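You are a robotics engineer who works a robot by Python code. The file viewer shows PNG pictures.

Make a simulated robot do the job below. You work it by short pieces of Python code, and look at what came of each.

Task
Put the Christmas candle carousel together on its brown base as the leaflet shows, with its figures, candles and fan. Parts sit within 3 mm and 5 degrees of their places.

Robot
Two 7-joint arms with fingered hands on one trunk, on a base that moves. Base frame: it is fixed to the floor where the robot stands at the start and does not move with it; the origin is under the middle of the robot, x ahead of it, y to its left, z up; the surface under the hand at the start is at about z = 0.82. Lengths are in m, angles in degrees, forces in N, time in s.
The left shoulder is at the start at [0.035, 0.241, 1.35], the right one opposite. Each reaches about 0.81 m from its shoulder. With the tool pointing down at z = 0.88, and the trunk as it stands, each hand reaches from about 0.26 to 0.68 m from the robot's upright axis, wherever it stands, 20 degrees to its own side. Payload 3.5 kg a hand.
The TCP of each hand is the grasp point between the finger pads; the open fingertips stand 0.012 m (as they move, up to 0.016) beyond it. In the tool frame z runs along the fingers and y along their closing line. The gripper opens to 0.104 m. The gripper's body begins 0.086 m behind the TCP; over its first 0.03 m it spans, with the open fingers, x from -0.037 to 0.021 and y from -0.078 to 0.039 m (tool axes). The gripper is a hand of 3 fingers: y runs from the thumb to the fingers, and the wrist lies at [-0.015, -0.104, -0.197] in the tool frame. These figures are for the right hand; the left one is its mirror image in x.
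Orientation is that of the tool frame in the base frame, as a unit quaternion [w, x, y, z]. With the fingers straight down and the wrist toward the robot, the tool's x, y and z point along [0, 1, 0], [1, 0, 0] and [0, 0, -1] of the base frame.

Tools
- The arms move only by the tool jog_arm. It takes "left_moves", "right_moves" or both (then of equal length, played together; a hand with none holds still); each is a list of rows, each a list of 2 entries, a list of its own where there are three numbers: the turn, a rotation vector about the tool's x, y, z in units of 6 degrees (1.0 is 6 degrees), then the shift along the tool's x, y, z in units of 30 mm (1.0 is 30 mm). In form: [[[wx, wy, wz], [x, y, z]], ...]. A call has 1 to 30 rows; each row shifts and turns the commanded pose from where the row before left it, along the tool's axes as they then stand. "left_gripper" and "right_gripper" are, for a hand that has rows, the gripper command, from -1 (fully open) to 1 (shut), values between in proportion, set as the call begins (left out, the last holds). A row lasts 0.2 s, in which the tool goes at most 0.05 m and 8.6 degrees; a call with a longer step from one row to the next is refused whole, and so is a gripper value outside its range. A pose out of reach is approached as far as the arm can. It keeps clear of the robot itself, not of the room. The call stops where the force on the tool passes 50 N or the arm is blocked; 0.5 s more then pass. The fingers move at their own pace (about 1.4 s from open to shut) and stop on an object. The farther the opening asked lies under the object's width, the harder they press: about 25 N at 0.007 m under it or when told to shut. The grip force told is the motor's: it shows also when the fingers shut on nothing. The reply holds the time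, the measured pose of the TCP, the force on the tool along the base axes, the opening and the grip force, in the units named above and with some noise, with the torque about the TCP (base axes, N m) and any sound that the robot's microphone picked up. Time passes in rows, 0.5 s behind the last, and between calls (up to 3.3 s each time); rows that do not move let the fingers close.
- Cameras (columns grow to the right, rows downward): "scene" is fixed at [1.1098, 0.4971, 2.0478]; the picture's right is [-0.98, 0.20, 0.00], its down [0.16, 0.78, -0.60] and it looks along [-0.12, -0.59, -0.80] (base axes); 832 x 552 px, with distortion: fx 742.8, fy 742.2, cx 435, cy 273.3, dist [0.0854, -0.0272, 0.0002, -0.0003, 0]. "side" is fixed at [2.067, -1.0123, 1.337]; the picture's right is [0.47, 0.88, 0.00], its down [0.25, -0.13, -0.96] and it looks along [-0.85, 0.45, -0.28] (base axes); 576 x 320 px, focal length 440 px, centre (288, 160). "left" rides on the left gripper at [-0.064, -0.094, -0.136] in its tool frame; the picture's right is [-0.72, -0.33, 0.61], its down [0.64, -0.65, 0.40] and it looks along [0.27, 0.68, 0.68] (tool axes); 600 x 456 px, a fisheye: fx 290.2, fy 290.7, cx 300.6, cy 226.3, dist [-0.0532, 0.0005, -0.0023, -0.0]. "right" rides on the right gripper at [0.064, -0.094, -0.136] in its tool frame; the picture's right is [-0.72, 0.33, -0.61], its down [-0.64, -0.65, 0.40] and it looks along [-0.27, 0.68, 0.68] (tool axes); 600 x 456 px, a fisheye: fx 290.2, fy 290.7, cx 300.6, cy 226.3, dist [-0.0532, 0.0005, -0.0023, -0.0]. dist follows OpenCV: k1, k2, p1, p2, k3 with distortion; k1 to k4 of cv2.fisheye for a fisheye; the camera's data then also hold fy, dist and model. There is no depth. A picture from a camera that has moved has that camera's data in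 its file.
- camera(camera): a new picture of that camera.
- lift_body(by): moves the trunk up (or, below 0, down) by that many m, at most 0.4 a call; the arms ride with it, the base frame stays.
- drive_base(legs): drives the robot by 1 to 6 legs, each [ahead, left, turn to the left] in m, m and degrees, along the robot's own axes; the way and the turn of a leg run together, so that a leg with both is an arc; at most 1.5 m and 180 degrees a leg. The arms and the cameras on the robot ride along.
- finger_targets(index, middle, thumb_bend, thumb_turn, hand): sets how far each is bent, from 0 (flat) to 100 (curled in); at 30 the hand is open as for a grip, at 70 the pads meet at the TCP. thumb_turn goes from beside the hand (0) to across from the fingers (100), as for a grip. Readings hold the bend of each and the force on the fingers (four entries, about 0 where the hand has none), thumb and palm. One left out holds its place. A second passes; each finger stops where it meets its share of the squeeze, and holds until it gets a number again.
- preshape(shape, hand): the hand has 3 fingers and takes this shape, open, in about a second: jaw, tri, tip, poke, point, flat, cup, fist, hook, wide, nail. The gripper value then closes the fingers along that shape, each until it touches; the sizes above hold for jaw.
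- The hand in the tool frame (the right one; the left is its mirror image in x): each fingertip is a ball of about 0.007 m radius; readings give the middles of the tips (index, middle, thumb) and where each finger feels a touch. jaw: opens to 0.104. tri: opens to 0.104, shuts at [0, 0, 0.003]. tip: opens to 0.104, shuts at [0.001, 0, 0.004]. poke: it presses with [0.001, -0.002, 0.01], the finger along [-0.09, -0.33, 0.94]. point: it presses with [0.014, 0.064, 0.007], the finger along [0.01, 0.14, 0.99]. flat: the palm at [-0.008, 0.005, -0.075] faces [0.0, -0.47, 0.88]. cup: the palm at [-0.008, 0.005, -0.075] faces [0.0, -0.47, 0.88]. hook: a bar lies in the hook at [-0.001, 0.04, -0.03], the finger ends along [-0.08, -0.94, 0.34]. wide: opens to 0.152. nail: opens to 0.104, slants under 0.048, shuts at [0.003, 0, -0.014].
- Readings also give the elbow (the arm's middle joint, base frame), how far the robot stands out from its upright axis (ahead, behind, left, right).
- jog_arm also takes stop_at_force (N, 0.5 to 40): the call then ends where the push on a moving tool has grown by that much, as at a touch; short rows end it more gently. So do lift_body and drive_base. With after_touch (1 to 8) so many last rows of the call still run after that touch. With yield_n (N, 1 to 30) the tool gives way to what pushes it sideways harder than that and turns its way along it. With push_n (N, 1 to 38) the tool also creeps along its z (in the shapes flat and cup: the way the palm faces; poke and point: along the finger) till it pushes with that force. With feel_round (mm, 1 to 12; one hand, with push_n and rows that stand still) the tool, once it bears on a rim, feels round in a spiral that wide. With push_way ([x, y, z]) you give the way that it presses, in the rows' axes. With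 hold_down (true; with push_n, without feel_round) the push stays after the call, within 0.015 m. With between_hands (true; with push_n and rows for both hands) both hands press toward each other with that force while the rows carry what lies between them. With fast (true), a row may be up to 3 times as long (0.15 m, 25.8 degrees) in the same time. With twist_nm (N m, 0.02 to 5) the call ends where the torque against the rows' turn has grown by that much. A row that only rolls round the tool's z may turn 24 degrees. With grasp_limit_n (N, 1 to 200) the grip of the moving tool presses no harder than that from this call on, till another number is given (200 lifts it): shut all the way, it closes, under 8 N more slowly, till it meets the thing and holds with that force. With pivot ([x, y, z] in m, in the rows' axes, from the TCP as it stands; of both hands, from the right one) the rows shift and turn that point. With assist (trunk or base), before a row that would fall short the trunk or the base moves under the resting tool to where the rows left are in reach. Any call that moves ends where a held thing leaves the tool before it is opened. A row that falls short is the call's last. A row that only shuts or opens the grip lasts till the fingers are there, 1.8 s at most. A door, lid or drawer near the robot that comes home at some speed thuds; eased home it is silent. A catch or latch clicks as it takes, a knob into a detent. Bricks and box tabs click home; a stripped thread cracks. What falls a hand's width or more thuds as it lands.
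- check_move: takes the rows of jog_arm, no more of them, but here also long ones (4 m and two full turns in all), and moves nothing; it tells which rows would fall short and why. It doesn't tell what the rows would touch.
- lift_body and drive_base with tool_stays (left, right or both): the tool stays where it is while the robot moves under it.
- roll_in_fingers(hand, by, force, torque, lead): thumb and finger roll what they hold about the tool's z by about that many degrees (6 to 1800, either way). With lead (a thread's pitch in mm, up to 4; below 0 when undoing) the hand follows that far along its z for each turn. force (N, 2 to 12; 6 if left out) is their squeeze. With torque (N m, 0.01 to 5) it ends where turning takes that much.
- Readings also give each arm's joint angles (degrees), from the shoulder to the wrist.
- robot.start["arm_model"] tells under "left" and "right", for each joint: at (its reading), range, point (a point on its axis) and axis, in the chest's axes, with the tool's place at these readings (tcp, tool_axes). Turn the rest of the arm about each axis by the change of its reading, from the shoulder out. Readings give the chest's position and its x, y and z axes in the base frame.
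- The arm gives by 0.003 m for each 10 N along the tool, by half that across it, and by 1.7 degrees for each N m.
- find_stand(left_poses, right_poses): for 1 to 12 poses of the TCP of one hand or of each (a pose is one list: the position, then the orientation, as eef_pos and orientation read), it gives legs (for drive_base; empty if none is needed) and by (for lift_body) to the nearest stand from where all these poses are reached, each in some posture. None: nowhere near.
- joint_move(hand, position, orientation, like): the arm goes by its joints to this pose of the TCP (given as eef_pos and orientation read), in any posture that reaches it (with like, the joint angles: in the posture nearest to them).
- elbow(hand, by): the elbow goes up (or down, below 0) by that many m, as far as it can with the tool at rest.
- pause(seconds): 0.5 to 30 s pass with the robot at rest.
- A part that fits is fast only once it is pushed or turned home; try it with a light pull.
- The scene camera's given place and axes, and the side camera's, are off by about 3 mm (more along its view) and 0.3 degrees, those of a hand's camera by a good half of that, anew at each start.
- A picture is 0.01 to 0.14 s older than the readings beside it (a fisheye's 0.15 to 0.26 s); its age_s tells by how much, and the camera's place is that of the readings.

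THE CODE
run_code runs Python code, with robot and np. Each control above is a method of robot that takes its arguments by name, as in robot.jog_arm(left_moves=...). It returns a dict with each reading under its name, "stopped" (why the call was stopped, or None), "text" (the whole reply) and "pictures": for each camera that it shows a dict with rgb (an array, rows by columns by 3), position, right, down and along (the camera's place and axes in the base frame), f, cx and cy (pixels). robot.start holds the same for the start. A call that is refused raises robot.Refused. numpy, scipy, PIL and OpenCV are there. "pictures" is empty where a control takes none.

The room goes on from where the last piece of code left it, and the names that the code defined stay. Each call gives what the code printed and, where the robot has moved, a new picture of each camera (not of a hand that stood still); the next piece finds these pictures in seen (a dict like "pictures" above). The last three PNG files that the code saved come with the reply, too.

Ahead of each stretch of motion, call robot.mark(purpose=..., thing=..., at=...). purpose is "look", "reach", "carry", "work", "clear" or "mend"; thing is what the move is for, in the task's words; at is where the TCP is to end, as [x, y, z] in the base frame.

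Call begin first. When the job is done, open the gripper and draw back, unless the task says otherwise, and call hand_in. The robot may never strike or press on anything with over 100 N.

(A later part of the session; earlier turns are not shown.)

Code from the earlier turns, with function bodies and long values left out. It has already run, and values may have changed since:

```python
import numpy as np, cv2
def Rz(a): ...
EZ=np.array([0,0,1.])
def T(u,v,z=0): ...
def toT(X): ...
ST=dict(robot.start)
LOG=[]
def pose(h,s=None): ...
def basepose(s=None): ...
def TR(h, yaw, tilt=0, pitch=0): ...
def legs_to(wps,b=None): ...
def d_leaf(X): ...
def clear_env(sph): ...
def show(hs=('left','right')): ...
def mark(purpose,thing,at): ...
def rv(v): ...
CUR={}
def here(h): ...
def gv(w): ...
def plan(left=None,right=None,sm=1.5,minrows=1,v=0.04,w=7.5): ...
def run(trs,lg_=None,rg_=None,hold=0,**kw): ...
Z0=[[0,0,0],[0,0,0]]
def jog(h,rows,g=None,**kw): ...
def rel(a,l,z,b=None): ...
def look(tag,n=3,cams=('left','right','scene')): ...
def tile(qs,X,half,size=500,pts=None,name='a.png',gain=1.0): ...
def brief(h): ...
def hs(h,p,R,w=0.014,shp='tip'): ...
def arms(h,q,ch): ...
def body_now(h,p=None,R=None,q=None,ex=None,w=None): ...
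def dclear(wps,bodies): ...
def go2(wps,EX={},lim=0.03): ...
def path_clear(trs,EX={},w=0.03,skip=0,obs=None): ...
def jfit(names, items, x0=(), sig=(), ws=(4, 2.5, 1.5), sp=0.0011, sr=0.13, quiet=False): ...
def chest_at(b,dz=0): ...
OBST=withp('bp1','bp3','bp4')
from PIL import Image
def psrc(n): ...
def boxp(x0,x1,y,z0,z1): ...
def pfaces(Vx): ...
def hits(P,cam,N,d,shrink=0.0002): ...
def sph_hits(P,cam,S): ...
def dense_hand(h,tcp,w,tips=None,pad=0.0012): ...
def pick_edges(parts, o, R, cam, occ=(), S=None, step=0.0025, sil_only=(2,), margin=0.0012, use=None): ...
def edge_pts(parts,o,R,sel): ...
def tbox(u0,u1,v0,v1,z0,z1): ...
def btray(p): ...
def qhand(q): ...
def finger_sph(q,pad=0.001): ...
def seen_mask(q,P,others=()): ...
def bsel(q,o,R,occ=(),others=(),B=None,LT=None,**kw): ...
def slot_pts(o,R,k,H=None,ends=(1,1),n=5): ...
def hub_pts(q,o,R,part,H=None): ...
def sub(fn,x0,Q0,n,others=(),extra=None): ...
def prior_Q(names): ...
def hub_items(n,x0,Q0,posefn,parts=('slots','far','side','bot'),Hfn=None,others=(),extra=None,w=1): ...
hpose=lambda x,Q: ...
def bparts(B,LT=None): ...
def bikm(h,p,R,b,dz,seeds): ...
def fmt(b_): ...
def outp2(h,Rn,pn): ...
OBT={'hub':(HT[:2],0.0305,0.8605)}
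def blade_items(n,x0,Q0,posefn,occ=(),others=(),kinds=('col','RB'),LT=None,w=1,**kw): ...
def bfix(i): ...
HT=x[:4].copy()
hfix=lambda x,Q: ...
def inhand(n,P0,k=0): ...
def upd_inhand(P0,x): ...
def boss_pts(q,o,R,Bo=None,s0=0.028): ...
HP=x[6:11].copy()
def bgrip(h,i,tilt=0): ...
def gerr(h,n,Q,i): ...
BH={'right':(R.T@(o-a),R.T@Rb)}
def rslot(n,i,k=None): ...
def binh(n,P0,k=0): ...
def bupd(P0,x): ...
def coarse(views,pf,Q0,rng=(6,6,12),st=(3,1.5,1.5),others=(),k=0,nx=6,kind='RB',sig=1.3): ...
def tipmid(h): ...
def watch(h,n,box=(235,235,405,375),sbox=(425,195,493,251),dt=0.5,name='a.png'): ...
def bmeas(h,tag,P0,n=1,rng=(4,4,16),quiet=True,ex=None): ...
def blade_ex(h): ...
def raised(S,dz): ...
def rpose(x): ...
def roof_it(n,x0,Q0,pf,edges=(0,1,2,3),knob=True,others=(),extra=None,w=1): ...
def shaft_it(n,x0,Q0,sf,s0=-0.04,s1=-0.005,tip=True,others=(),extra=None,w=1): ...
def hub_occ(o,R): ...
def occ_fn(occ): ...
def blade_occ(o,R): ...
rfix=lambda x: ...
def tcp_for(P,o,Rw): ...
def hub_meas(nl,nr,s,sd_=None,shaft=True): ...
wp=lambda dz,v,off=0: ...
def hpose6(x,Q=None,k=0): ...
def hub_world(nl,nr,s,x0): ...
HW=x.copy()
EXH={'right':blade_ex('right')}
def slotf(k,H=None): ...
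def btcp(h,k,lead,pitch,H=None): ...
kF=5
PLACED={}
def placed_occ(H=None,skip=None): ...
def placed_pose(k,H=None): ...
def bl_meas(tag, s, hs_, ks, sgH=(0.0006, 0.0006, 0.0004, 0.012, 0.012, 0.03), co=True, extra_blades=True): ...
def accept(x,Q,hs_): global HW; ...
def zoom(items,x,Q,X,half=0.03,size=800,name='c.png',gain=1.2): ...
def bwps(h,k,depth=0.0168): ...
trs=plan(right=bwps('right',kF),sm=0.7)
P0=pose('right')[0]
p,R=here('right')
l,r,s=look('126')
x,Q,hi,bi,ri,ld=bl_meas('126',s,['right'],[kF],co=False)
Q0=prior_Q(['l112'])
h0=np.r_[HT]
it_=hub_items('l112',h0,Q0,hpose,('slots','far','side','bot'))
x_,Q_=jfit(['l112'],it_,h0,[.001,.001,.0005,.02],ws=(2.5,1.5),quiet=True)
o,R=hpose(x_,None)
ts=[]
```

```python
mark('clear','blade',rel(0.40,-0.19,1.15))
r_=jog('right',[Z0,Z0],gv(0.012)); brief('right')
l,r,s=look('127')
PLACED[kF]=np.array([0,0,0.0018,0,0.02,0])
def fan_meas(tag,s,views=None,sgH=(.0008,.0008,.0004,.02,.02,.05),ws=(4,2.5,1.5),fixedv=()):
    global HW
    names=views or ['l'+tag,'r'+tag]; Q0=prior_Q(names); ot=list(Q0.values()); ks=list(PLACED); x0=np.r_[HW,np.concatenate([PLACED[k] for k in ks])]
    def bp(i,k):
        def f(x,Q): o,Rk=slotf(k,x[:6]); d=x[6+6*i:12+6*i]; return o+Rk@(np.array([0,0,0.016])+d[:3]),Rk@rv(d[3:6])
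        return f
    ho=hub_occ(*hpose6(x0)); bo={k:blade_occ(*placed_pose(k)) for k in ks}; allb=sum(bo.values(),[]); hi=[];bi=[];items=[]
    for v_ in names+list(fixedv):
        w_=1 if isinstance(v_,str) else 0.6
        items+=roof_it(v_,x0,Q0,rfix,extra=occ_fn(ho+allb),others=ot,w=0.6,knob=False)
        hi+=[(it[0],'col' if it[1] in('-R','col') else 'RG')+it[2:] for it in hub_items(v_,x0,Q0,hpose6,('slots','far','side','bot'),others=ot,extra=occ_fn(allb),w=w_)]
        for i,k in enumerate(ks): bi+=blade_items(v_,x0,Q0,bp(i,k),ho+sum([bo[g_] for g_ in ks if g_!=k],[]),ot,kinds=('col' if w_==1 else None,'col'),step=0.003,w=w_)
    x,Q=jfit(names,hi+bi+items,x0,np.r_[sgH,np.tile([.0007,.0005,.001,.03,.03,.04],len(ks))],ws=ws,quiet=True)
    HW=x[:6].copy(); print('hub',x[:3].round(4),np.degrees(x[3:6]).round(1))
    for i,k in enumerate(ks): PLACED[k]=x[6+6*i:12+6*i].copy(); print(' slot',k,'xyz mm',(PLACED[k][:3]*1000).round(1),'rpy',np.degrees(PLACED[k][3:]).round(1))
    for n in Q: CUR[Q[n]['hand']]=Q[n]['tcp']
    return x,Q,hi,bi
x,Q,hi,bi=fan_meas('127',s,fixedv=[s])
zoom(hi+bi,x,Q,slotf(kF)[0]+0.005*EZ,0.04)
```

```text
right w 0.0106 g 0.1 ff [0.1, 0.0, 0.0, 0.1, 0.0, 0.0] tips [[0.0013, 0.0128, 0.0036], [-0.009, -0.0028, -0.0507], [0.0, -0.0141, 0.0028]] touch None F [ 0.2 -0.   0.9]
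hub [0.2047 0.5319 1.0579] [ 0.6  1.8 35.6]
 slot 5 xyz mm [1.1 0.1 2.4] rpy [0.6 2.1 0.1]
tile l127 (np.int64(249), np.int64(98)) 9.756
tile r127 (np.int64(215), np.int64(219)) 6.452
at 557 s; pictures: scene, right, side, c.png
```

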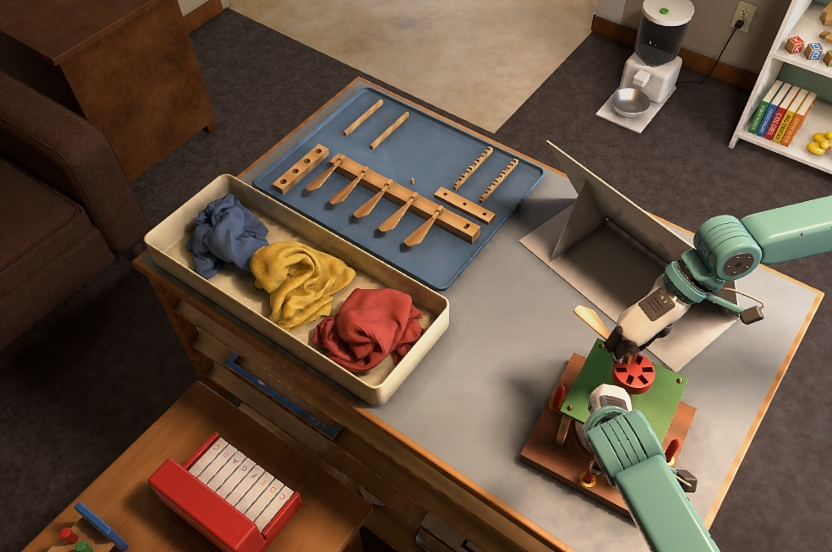

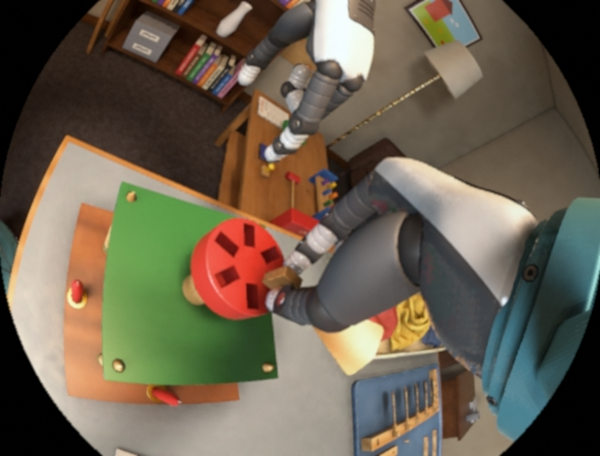

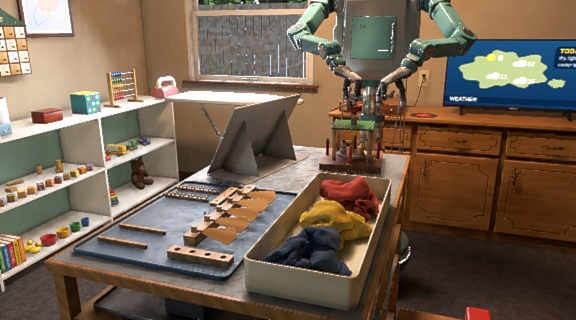

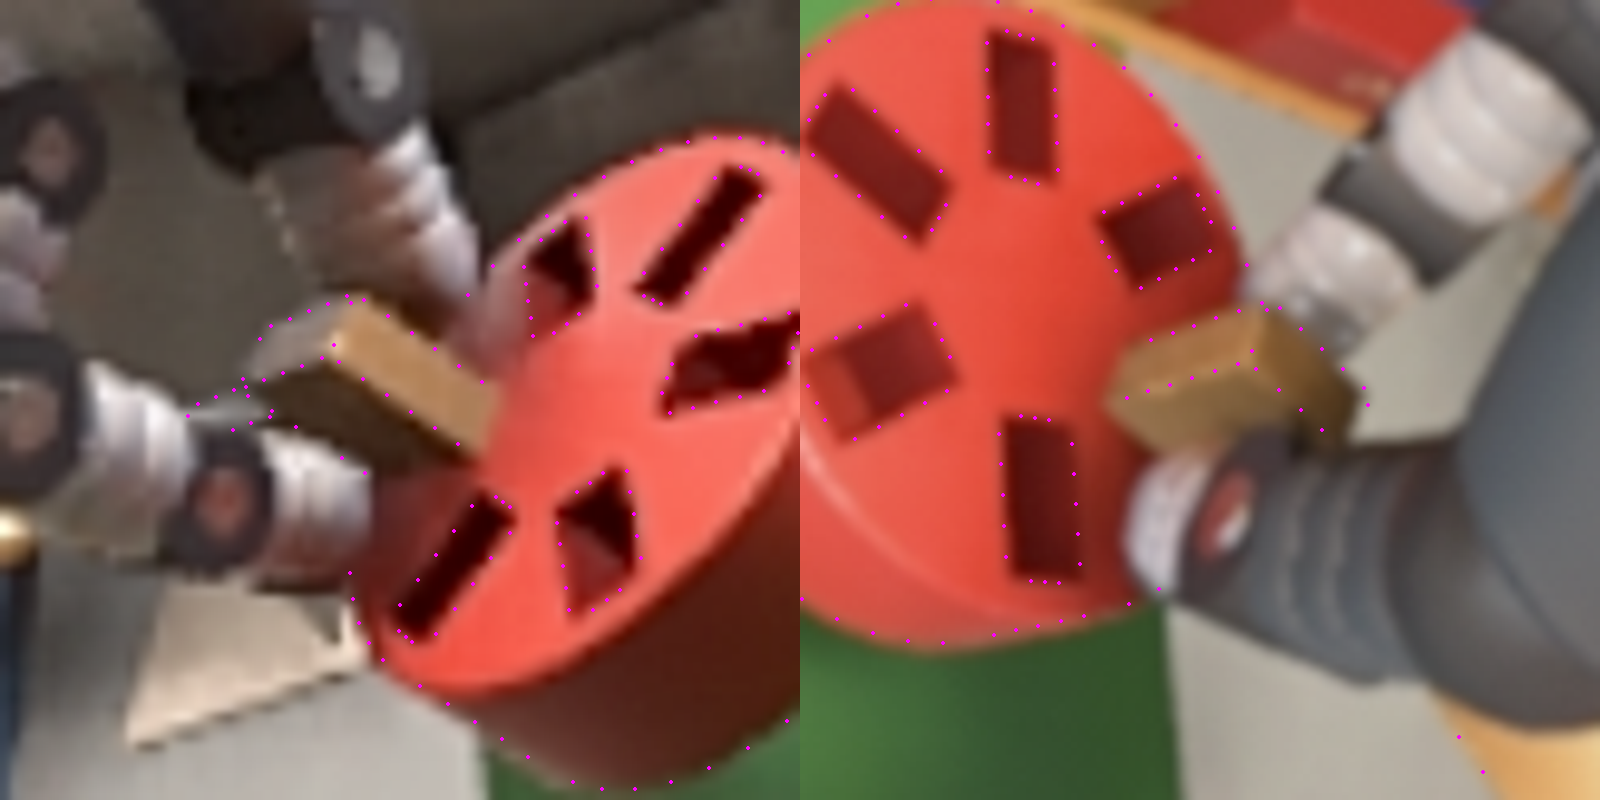

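```python
import inspect
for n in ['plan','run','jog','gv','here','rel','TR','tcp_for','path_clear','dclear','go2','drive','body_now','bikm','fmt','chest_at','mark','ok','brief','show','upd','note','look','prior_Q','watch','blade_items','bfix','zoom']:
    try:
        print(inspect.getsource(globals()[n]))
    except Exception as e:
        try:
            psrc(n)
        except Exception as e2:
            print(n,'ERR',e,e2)
```

```text
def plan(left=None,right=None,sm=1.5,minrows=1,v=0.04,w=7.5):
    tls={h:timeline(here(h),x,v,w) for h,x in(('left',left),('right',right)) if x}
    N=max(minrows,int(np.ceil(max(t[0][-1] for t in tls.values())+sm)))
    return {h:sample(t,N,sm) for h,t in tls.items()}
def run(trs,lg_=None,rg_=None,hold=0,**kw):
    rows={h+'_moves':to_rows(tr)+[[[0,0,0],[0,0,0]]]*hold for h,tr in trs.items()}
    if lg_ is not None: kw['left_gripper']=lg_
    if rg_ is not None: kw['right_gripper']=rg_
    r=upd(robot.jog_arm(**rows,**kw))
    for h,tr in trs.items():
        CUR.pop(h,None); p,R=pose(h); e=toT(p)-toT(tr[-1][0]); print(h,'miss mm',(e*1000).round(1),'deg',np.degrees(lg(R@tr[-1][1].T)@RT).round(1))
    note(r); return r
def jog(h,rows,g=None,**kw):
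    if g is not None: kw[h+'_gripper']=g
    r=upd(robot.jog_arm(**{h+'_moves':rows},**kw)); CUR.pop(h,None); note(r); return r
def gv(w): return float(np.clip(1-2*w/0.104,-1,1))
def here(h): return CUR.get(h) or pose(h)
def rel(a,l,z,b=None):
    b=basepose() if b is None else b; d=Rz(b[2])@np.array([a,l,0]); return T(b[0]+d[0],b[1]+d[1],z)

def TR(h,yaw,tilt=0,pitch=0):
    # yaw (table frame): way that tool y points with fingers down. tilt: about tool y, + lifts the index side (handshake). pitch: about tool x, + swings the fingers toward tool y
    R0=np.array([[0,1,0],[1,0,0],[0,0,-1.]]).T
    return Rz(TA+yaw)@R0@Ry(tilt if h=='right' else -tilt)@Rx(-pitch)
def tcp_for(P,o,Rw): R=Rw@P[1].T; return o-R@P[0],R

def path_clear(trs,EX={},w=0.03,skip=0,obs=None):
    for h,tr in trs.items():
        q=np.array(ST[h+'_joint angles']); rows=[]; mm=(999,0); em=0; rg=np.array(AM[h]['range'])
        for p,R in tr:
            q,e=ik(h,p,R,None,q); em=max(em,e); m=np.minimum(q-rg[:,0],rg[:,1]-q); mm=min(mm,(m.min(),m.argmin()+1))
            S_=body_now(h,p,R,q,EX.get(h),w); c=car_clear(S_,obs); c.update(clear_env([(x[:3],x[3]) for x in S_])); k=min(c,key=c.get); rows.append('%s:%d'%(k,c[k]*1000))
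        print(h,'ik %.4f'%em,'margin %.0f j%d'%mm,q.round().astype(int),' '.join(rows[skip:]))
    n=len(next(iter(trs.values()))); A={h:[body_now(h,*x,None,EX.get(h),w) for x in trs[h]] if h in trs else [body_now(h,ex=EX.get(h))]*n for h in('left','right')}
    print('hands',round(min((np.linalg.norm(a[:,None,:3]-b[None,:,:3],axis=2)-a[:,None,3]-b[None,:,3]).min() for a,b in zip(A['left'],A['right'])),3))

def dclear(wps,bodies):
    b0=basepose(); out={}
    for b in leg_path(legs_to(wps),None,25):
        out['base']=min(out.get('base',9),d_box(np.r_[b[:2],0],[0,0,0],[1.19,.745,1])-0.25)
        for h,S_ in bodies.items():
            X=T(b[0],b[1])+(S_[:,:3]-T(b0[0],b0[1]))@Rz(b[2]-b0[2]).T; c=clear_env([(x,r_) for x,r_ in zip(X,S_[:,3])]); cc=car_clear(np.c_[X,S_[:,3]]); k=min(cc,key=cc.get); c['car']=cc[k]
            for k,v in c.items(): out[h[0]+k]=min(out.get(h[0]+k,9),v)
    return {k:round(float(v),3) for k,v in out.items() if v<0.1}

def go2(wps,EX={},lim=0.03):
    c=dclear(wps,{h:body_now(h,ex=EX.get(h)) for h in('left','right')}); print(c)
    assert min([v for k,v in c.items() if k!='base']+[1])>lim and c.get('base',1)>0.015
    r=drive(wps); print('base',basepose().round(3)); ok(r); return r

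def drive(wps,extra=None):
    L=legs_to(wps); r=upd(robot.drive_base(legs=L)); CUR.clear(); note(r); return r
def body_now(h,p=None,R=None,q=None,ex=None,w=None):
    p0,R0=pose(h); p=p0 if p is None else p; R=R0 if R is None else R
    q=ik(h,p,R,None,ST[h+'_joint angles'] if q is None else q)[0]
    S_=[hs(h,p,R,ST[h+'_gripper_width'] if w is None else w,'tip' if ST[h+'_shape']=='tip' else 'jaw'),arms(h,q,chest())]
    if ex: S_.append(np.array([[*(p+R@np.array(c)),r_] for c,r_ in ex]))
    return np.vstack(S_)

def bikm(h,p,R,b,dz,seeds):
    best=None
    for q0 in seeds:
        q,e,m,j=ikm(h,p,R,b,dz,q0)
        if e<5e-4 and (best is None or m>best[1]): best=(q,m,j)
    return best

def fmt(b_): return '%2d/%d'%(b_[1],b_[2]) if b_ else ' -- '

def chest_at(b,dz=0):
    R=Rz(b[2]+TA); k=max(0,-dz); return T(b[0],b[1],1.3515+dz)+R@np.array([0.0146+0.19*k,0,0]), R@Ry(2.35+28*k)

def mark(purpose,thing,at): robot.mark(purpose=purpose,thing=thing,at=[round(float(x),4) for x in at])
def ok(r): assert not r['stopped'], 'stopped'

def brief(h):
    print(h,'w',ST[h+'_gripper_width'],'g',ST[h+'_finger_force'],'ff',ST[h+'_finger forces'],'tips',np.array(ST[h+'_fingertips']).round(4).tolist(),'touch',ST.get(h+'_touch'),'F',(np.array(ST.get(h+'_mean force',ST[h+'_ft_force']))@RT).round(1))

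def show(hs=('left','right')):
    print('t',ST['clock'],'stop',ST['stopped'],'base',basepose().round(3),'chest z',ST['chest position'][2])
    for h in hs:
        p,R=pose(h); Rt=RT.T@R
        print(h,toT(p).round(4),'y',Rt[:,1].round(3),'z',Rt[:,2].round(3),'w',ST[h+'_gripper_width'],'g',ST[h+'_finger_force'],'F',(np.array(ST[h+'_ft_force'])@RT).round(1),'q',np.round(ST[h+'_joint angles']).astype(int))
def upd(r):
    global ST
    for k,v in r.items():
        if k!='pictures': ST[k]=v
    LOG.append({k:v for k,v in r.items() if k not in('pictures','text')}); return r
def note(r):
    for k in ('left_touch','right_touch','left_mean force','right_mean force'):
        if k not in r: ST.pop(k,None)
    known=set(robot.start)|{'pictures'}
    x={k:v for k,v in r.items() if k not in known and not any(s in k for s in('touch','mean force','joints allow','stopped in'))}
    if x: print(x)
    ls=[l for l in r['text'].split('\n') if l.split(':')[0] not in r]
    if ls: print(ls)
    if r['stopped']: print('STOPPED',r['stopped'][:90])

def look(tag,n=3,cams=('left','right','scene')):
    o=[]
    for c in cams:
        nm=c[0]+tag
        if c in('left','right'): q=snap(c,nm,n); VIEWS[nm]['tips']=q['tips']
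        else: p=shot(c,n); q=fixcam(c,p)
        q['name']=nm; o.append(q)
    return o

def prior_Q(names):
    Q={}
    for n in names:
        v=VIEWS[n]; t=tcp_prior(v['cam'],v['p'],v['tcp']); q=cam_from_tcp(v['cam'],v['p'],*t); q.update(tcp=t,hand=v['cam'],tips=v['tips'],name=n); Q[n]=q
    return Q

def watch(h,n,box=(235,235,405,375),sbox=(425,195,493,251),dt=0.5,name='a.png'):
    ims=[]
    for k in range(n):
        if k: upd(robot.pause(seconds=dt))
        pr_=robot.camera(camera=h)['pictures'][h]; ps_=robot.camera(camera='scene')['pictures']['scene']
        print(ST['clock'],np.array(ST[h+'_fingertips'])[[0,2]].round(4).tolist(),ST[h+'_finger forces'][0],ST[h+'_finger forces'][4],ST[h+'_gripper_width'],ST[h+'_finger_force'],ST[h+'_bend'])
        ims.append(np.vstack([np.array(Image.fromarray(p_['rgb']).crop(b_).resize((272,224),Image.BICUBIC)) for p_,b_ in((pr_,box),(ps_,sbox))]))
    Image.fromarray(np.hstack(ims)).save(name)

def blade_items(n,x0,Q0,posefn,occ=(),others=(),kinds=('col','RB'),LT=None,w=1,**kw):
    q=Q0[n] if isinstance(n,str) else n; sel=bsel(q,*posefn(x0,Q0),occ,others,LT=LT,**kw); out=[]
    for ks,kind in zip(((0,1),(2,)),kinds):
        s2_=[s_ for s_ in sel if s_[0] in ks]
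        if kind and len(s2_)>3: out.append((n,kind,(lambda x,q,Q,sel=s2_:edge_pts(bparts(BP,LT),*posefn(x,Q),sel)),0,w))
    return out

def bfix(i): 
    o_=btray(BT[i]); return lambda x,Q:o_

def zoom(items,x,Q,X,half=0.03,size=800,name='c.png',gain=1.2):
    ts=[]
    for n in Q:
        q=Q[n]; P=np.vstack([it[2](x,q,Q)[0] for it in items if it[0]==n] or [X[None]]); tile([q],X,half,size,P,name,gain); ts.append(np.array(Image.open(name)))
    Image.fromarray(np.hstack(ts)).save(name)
at 557 s; pictures: none, as the robot has not moved
```

```python
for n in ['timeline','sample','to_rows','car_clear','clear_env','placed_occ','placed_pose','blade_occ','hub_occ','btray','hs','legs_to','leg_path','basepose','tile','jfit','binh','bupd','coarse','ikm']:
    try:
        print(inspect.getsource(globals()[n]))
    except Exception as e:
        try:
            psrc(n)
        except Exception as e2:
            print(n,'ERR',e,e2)
show(); print(OBST.keys() if hasattr(OBST,'keys') else type(OBST)); print(HW,PLACED,BH,EXH.keys())
```

```text
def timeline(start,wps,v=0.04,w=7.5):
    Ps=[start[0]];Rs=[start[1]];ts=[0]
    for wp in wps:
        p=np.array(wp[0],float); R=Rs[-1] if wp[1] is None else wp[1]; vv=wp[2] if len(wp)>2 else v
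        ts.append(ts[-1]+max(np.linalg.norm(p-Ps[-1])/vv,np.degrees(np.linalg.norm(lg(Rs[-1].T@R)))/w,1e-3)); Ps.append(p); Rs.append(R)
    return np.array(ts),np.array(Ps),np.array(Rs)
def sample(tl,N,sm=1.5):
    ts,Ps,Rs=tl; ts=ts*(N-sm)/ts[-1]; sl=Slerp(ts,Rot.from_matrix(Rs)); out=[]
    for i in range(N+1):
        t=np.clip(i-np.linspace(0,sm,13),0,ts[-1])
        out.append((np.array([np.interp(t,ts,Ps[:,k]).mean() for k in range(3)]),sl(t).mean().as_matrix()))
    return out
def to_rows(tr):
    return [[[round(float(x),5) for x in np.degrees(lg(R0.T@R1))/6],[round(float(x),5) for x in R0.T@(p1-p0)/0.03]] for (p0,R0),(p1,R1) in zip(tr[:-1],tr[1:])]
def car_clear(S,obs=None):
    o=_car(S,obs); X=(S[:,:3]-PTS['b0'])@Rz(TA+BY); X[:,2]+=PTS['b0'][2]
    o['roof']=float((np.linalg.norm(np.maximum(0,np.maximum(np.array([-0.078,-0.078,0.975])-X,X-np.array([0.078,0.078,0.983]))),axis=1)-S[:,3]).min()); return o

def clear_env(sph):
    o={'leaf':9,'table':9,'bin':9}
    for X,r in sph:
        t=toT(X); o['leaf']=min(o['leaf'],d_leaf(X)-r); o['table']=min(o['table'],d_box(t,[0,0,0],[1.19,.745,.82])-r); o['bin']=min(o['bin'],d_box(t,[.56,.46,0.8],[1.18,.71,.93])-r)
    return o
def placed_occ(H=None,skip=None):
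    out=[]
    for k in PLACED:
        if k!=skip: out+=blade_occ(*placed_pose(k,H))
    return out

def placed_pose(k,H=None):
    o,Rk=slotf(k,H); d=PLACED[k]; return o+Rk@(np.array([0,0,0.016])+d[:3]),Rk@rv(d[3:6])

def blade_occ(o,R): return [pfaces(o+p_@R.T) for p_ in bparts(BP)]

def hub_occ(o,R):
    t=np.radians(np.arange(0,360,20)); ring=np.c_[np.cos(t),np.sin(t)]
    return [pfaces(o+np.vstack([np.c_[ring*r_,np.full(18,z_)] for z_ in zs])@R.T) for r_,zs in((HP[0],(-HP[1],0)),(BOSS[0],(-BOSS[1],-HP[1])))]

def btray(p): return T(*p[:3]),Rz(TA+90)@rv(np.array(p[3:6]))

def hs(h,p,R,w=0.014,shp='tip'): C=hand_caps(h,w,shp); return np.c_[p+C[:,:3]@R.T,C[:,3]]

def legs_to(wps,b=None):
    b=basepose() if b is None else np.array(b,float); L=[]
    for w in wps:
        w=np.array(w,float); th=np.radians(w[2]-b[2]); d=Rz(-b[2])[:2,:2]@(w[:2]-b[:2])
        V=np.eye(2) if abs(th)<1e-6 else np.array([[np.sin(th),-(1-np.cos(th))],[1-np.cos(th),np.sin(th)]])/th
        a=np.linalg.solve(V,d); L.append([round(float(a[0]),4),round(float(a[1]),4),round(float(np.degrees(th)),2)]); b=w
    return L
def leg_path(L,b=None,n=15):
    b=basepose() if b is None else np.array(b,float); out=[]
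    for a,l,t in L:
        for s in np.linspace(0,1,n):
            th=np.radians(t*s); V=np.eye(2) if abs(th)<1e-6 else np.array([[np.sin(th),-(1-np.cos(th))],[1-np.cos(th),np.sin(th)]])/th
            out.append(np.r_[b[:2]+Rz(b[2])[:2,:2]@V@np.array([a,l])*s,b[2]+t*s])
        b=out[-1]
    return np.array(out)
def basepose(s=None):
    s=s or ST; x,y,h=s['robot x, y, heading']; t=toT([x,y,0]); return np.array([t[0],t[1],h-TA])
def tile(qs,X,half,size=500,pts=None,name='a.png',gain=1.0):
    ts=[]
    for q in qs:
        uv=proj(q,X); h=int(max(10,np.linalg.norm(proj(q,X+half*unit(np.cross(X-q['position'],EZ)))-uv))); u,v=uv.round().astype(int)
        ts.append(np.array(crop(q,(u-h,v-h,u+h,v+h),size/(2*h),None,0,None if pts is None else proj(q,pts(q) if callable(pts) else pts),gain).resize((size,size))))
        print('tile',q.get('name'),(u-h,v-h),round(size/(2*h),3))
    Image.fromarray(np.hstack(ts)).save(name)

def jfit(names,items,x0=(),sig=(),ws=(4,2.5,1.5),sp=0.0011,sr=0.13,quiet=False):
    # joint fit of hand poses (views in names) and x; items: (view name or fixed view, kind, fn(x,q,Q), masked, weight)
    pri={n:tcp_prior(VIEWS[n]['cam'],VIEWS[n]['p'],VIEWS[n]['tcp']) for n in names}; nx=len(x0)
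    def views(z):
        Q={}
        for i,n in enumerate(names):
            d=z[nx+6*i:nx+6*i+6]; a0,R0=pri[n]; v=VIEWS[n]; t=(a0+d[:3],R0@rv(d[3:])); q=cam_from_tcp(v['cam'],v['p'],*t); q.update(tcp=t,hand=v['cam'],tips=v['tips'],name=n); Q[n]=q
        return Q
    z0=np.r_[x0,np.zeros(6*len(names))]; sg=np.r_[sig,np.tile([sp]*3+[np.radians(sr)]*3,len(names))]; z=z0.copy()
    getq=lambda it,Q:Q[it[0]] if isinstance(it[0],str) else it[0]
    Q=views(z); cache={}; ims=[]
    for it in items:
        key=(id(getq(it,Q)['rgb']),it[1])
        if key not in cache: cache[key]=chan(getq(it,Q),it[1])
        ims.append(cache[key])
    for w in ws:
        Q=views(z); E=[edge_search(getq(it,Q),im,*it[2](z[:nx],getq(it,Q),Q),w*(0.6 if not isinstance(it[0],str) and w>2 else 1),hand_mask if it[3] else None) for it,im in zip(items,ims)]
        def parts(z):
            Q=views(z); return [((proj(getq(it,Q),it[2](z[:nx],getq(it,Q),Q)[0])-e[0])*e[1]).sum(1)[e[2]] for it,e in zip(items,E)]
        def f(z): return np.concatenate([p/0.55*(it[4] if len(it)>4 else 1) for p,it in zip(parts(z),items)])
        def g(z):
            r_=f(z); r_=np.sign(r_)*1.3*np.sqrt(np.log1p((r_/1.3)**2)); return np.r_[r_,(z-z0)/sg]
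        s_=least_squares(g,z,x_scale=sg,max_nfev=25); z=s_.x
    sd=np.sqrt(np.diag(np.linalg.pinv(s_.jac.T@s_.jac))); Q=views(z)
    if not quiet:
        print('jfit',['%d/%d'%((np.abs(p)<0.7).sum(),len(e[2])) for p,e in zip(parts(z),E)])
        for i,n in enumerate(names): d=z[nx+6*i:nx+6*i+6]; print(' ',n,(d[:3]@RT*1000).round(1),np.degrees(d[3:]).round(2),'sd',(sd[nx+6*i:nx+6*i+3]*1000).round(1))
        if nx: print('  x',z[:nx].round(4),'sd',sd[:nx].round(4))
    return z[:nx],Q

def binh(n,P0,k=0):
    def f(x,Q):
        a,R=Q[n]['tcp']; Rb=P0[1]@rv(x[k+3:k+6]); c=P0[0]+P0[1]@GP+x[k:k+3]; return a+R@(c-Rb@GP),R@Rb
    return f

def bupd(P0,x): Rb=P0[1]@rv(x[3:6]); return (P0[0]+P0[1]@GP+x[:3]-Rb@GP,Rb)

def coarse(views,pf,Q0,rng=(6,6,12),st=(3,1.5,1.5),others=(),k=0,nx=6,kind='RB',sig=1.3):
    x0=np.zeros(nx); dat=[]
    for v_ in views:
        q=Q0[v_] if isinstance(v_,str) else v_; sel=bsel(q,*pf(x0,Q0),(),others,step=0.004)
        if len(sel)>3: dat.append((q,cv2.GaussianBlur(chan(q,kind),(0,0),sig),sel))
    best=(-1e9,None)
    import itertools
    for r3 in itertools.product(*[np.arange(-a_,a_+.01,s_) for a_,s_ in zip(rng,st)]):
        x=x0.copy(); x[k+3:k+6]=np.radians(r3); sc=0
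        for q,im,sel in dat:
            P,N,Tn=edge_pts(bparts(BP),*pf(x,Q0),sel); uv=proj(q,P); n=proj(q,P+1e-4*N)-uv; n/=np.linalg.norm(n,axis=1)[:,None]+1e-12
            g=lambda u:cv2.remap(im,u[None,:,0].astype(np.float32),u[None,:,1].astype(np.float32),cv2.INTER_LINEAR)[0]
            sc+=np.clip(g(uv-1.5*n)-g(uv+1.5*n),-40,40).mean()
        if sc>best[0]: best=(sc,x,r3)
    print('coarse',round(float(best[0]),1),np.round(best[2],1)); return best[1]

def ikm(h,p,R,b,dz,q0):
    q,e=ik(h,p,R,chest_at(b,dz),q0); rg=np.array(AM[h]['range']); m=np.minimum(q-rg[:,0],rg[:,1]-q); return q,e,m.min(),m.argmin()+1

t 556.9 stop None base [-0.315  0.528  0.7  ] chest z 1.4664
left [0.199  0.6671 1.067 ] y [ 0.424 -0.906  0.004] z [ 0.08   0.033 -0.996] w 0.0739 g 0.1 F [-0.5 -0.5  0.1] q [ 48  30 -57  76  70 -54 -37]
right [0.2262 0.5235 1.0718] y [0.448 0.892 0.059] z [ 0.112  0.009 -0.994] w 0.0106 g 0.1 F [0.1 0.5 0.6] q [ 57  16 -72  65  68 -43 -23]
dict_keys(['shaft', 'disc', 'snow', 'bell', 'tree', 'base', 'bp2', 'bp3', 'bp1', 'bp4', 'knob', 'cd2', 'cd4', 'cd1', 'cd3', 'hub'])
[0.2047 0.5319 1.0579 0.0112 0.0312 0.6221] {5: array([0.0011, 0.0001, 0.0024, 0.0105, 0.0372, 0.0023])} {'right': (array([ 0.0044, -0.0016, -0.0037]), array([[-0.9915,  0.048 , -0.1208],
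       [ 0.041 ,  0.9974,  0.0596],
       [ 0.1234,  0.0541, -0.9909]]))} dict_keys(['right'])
at 557 s; pictures: none, as the robot has not moved
```

```python
qs=look('z0',2)
tile(qs,np.array(T(0.24,0.52,1.065)) ,0.07,600,None,'a.png',1.2)
brief('right'); print(HW[:3],toT(HW[:3]))
print(OBST['hub'],OBST['cd1'])
```

```text
tile lz0 (np.int64(207), np.int64(76)) 4.348
tile rz0 (np.int64(200), np.int64(191)) 3.0
tile sz0 (np.int64(569), np.int64(302)) 6.25
right w 0.0106 g 0.1 ff [0.1, 0.0, 0.0, 0.1, 0.0, 0.0] tips [[0.0013, 0.0128, 0.0036], [-0.009, -0.0028, -0.0507], [0.0, -0.0141, 0.0028]] touch None F [ 0.2 -0.   0.9]
[0.2047 0.5319 1.0579] [-0.5229  0.5367  1.0579]
(array([0.2037, 0.5321]), 0.0305, 1.058) (array([0.3032, 0.5422]), 0.0062, 0.928)
at 557 s; pictures: a.png
```

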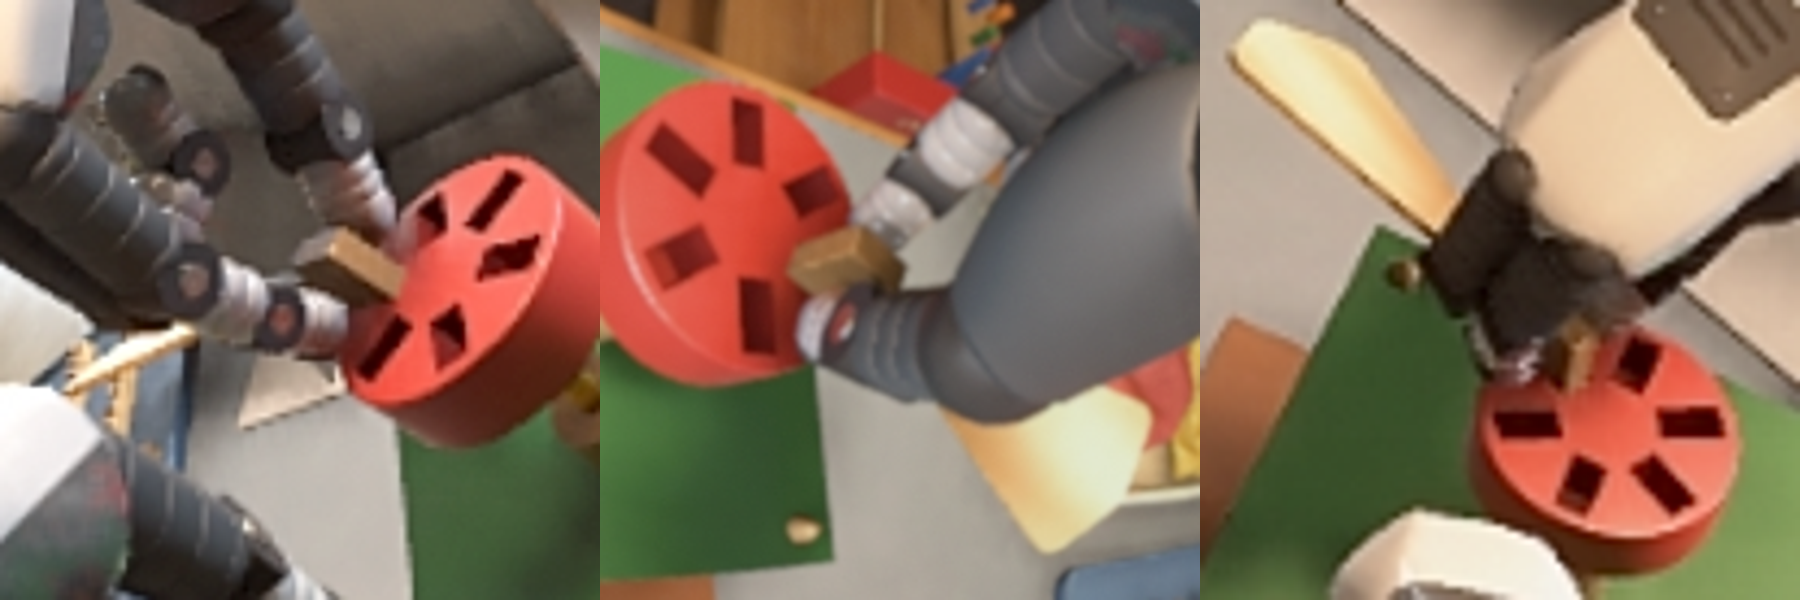

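```python
b=basepose(); pr,Rr=here('right'); so,Rk=slotf(5)
cr=rel(0.47,-0.12,1.15); cl=rel(0.47,0.12,1.15)
RCr=TR('right',b[2]+85,0); RCl=TR('left',b[2]-85,0)
pl,Rl=here('left')
trs=plan(right=[(pr+0.028*EZ+0.003*Rk[:,0],Rr,0.009),(pr+0.06*EZ+0.003*Rk[:,0],Rr,0.025),(cr,RCr)],left=[(pl+0.05*EZ,Rl,0.015),(cl,RCl)])
path_clear(trs,w=0.014); print(len(trs['right']))
for h,i in(('left',3),('right',1)):
    pg,Rg=bgrip(h,i)
    for bb in((0.87,-0.275,90),(0.89,-0.275,90),(0.89,-0.275,94)):
        print(h,bb,[fmt(bikm(h,pg,Rg,bb,dz,[ST[h+'_joint angles']])) for dz in(0,-0.04,-0.08,-0.12)])
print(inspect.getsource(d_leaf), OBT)
```

```text
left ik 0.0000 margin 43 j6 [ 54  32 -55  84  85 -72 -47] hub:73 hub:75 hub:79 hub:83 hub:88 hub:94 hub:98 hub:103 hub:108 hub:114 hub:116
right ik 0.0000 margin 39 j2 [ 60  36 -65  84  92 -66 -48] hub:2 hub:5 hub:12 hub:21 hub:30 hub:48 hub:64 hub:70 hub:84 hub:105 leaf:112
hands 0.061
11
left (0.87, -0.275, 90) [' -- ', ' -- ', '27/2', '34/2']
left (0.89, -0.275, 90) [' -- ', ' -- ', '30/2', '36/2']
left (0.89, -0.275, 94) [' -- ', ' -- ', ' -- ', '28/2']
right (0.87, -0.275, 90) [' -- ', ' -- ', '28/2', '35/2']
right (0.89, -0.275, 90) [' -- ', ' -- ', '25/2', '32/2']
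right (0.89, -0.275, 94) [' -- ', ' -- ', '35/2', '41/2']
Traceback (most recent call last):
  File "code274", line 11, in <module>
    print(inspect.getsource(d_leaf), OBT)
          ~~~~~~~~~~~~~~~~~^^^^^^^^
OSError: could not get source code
at 557 s; pictures: none, as the robot has not moved
```

```python
mark('clear','blade',cr)
r=run(trs,lg_=gv(0.019),hold=1); show()
qs=look('z1',2)
tile(qs,np.array(T(0.23,0.52,1.065)) ,0.12,600,None,'a.png',1.2)
```

```text
left miss mm [ 1.5  1.  -0. ] deg [-0.1 -0.3  0.1]
right miss mm [ 2.3  0.6 -0.5] deg [-0.1 -0.1 -0. ]
t 559.5 stop None base [-0.315  0.528  0.7  ] chest z 1.4664
left [0.155  0.6543 1.15  ] y [ 0.102 -0.995  0.002] z [ 0.005 -0.002 -1.   ] w 0.0177 g 0.1 F [-0.2 -0.4  0. ] q [ 54  32 -55  84  85 -72 -47]
right [0.1588 0.4139 1.1495] y [ 0.076  0.997 -0.001] z [ 0.003 -0.001 -1.   ] w 0.0129 g 0.1 F [-1.2 -0.4 -0.2] q [ 60  36 -65  84  91 -67 -48]
tile lz1 (np.int64(179), np.int64(145)) 3.125
tile rz1 (np.int64(222), np.int64(156)) 3.0
tile sz1 (np.int64(538), np.int64(268)) 3.529
at 559 s; pictures: scene, right, left, side, a.png
```

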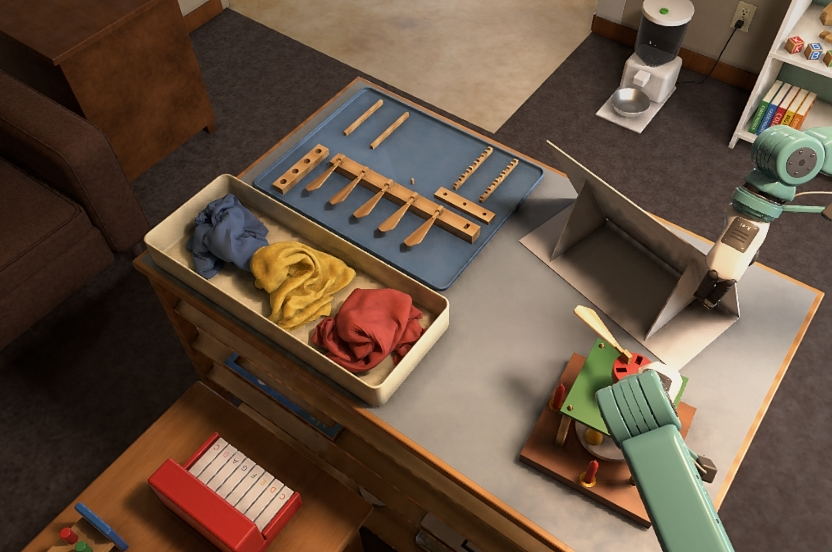

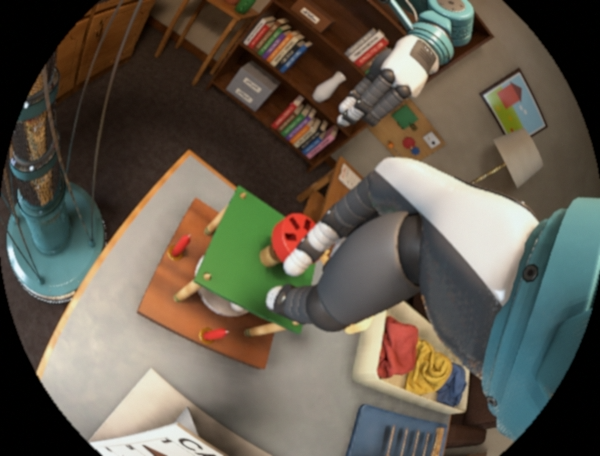

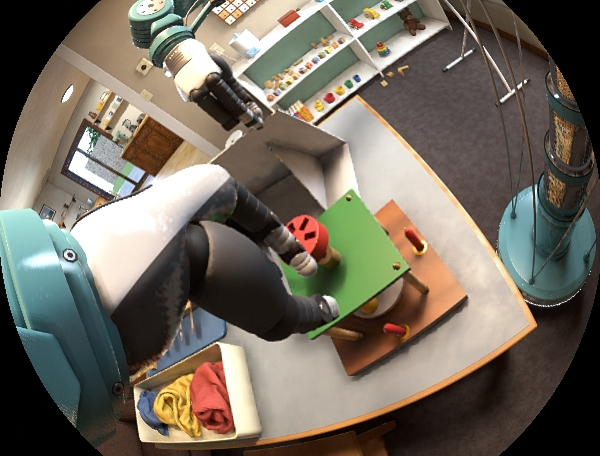

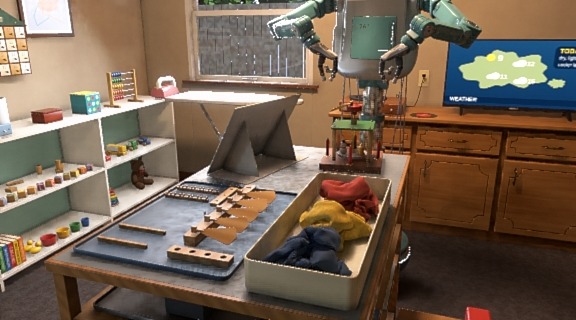

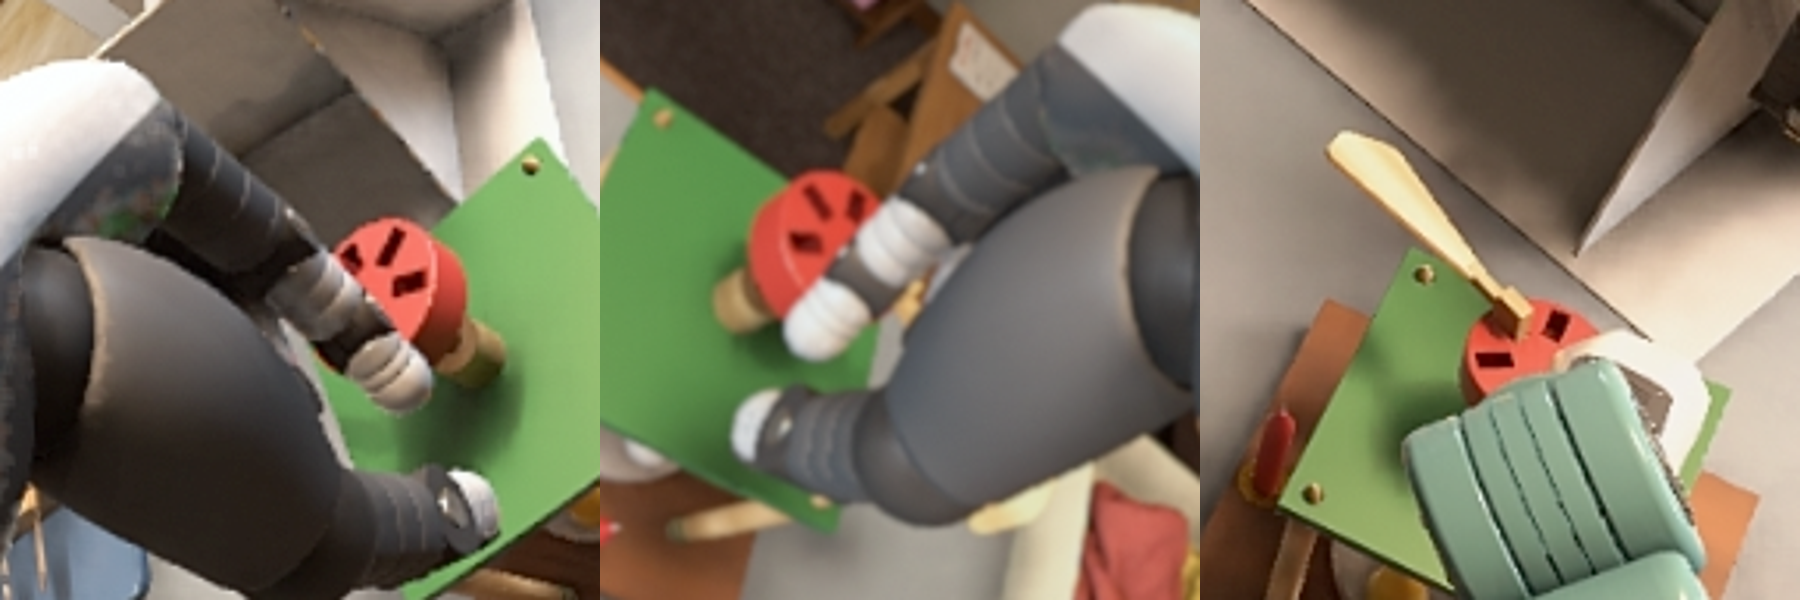

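```python
OBST['vane5']=(toT(placed_pose(5)[0]+placed_pose(5)[1]@np.array([0.06,0,0]))[:2],0.06,1.085)
EXH={}
bod={h:body_now(h) for h in('left','right')}
for w in ([(-0.17,-0.38,85),(0.88,-0.385,90)],[(-0.17,-0.38,85),(0.88,-0.36,90)]):
    print(w,dclear(w,bod),legs_to(w))
for l in LOG[-400:]:
    pass
print([ (round(l['clock'],1),basepose(l).round(3).tolist()) for i,l in enumerate(LOG) if 'robot x, y, heading' in l and i>0 and 'robot x, y, heading' in LOG[i-1] and np.abs(np.array(l['robot x, y, heading'])-np.array(LOG[i-1]['robot x, y, heading'])).max()>0.3 ][-12:])
```

```text
[(-0.17, -0.38, 85), (0.88, -0.385, 90)] {'base': 0.065, 'rcar': 0.092} [[-0.5601, -0.8374, 84.3], [0.0408, -1.0496, 5.0]]
[(-0.17, -0.38, 85), (0.88, -0.36, 90)] {'base': 0.065, 'rcar': 0.092} [[-0.5601, -0.8374, 84.3], [0.0658, -1.0485, 5.0]]
[(253.4, [-0.281, 0.59, 0.9]), (292.1, [1.01, -0.323, 89.2]), (303.1, [0.756, -0.291, 90.1]), (324.9, [-0.286, 0.597, 0.5]), (369.5, [1.08, -0.292, 89.8]), (398.7, [-0.304, 0.539, -0.1]), (425.6, [1.089, -0.24, 92.3]), (454.0, [-0.392, 0.577, -0.3]), (458.6, [0.184, 1.091, -89.1]), (486.9, [0.791, -0.418, 90.1]), (504.7, [0.601, -0.279, 106.2]), (537.2, [-0.315, 0.527, 0.7])]
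at 559 s; pictures: none, as the robot has not moved
```

```python
pgL,RgL=bgrip('left',3); pgR,RgR=bgrip('right',1)
mark('reach','blades',pgR)
r=go2([(-0.17,-0.38,85),(0.885,-0.32,90)],EXH); show()
```

```text
{'base': 0.065, 'lleaf': 0.078, 'rleaf': 0.094, 'rcar': 0.092}
{'cut short': 'leg 1'}
base [ 0.891 -0.341 89.1  ]
t 569.9 stop None base [ 0.891 -0.341 89.1  ] chest z 1.4666
left [0.7807 0.135  1.1501] y [0.997 0.074 0.002] z [ 0.001  0.004 -1.   ] w 0.0177 g 0.1 F [-0.  -1.1  0.4] q [ 54  32 -55  84  85 -72 -47]
right [1.0207 0.1317 1.1495] y [-0.994  0.106 -0.003] z [ 0.003  0.003 -1.   ] w 0.0129 g 0.0 F [-0.1  0.3 -0.1] q [ 60  36 -65  84  91 -67 -48]
at 570 s; pictures: scene, right, left, side
```

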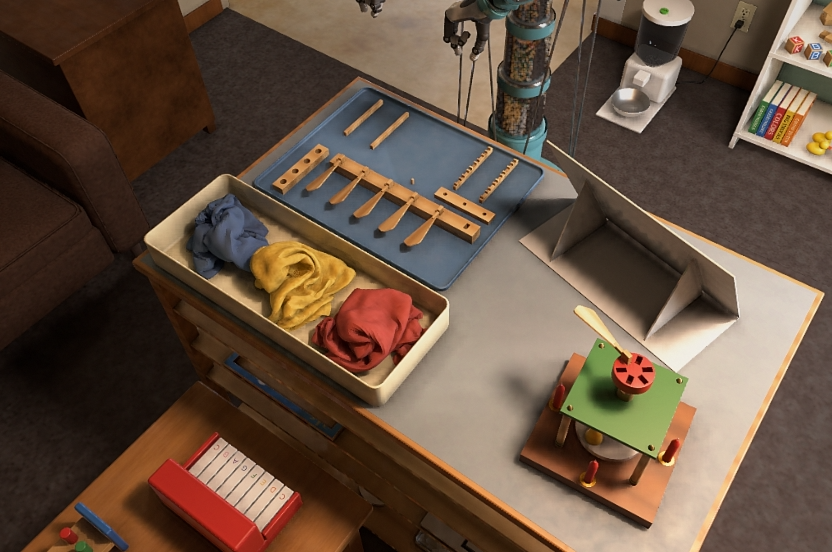

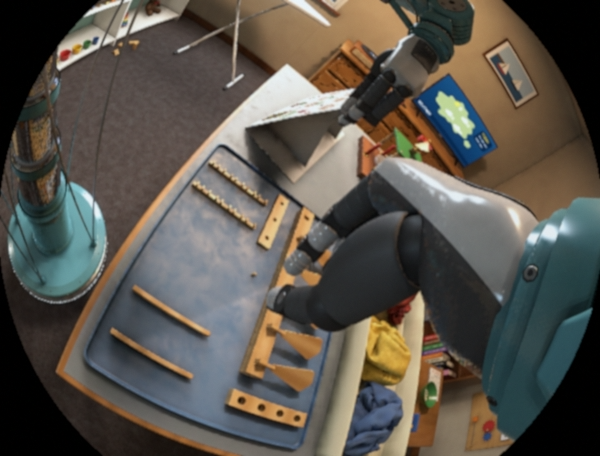

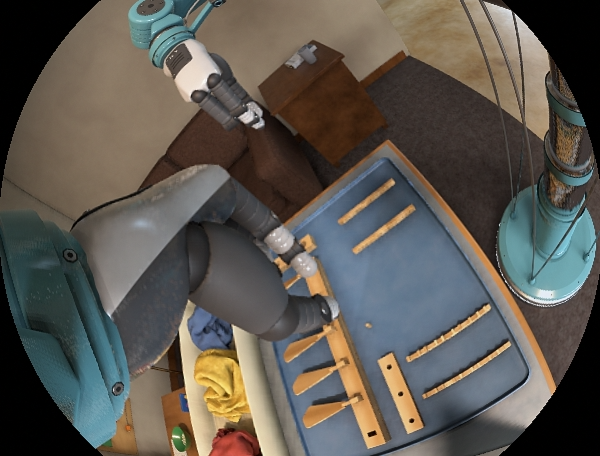

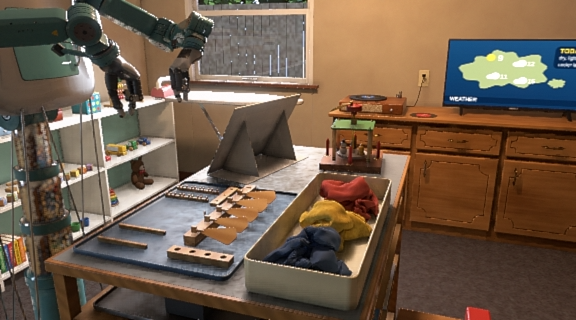

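```python
print([l for l in r['text'].split('\n') if 'cut' in l or 'sound' in l or 'stop' in l]); print(sum('cut short' in l for l in LOG), [l['cut short'] for l in LOG if 'cut short' in l])
for bb in((0.885,-0.275,90),(0.885,-0.29,90),(0.891,-0.341,89.1)):
  for dz in(-0.09,-0.11,-0.13):
    out=[]
    for h,i in(('left',3),('right',1)):
        pg,Rg=bgrip(h,i); b_=bikm(h,pg,Rg,bb,dz,[ST[h+'_joint angles']]); out.append(fmt(b_))
        if b_:
            S_=np.vstack([hs(h,pg,Rg,0.02,'tip'),arms(h,b_[0],chest_at(bb,dz))]); out.append({k:round(float(v),3) for k,v in clear_env([(x[:3],x[3]) for x in S_]).items()})
    print(bb,dz,out)
```

```text
['cut short: leg 1']
17 ['leg 2', 'leg 1', 'leg 2', 'leg 1', 'leg 2', 'leg 1', 'leg 2', 'leg 1', 'leg 2', 'leg 1', 'leg 3', 'leg 1', 'leg 3', 'leg 1', 'leg 1, 2', 'leg 2', 'leg 1']
(0.885, -0.275, 90) -0.09 ['32/2', {'leaf': 0.054, 'table': 0.036, 'bin': 0.137}, '29/2', {'leaf': 0.34, 'table': 0.036, 'bin': 0.138}]
(0.885, -0.275, 90) -0.11 ['35/2', {'leaf': 0.043, 'table': 0.036, 'bin': 0.137}, '32/2', {'leaf': 0.34, 'table': 0.036, 'bin': 0.138}]
(0.885, -0.275, 90) -0.13 ['37/2', {'leaf': 0.035, 'table': 0.036, 'bin': 0.137}, '35/2', {'leaf': 0.34, 'table': 0.036, 'bin': 0.138}]
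(0.885, -0.29, 90) -0.09 ['16/4', {'leaf': 0.074, 'table': 0.036, 'bin': 0.137}, ' -- ']
(0.885, -0.29, 90) -0.11 ['30/2', {'leaf': 0.058, 'table': 0.036, 'bin': 0.137}, '27/2', {'leaf': 0.34, 'table': 0.036, 'bin': 0.138}]
(0.885, -0.29, 90) -0.13 ['34/2', {'leaf': 0.048, 'table': 0.036, 'bin': 0.137}, '31/2', {'leaf': 0.34, 'table': 0.036, 'bin': 0.138}]
(0.891, -0.341, 89.1) -0.09 [' -- ', ' -- ']
(0.891, -0.341, 89.1) -0.11 [' -- ', ' -- ']
(0.891, -0.341, 89.1) -0.13 [' -- ', ' -- ']
at 570 s; pictures: none, as the robot has not moved
```

```python
bb=(0.897,-0.272,90)
for h,i,l in(('left',3,0.12),('right',1,-0.12)):
    pg,Rg=bgrip(h,i)
    for p_,R_ in((pg,Rg),(rel(0.475,l,0.945,bb),TR(h,90+(85 if h=='right' else -85),0))):
        b_=bikm(h,p_,R_,bb,-0.09,[ST[h+'_joint angles']]); S_=np.vstack([hs(h,p_,R_,0.02,'tip'),arms(h,b_[0],chest_at(bb,-0.09))]); print(h,fmt(b_),{k:round(float(v),3) for k,v in clear_env([(x[:3],x[3]) for x in S_]).items()})
r=go2([bb],EXH); show()
```

```text
left 34/2 {'leaf': 0.053, 'table': 0.036, 'bin': 0.137}
left 42/6 {'leaf': 0.046, 'table': 0.114, 'bin': 0.239}
right 28/2 {'leaf': 0.34, 'table': 0.036, 'bin': 0.138}
right 48/6 {'leaf': 0.42, 'table': 0.114, 'bin': 0.239}
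{'base': 0.022}
base [ 0.898 -0.269 89.7  ]
t 571.3 stop None base [ 0.898 -0.269 89.7  ] chest z 1.4658
left [0.7797 0.2046 1.1486] y [0.996 0.091 0.001] z [ 0.001  0.002 -1.   ] w 0.0177 g 0.0 F [ 0.  -0.3 -0.3] q [ 54  32 -55  84  85 -72 -47]
right [1.0214 0.2052 1.1483] y [-0.996  0.089 -0.003] z [ 0.003  0.003 -1.   ] w 0.0129 g 0.1 F [-0.1 -0.4  0. ] q [ 60  36 -65  84  91 -66 -48]
at 571 s; pictures: scene, right, left, side
```

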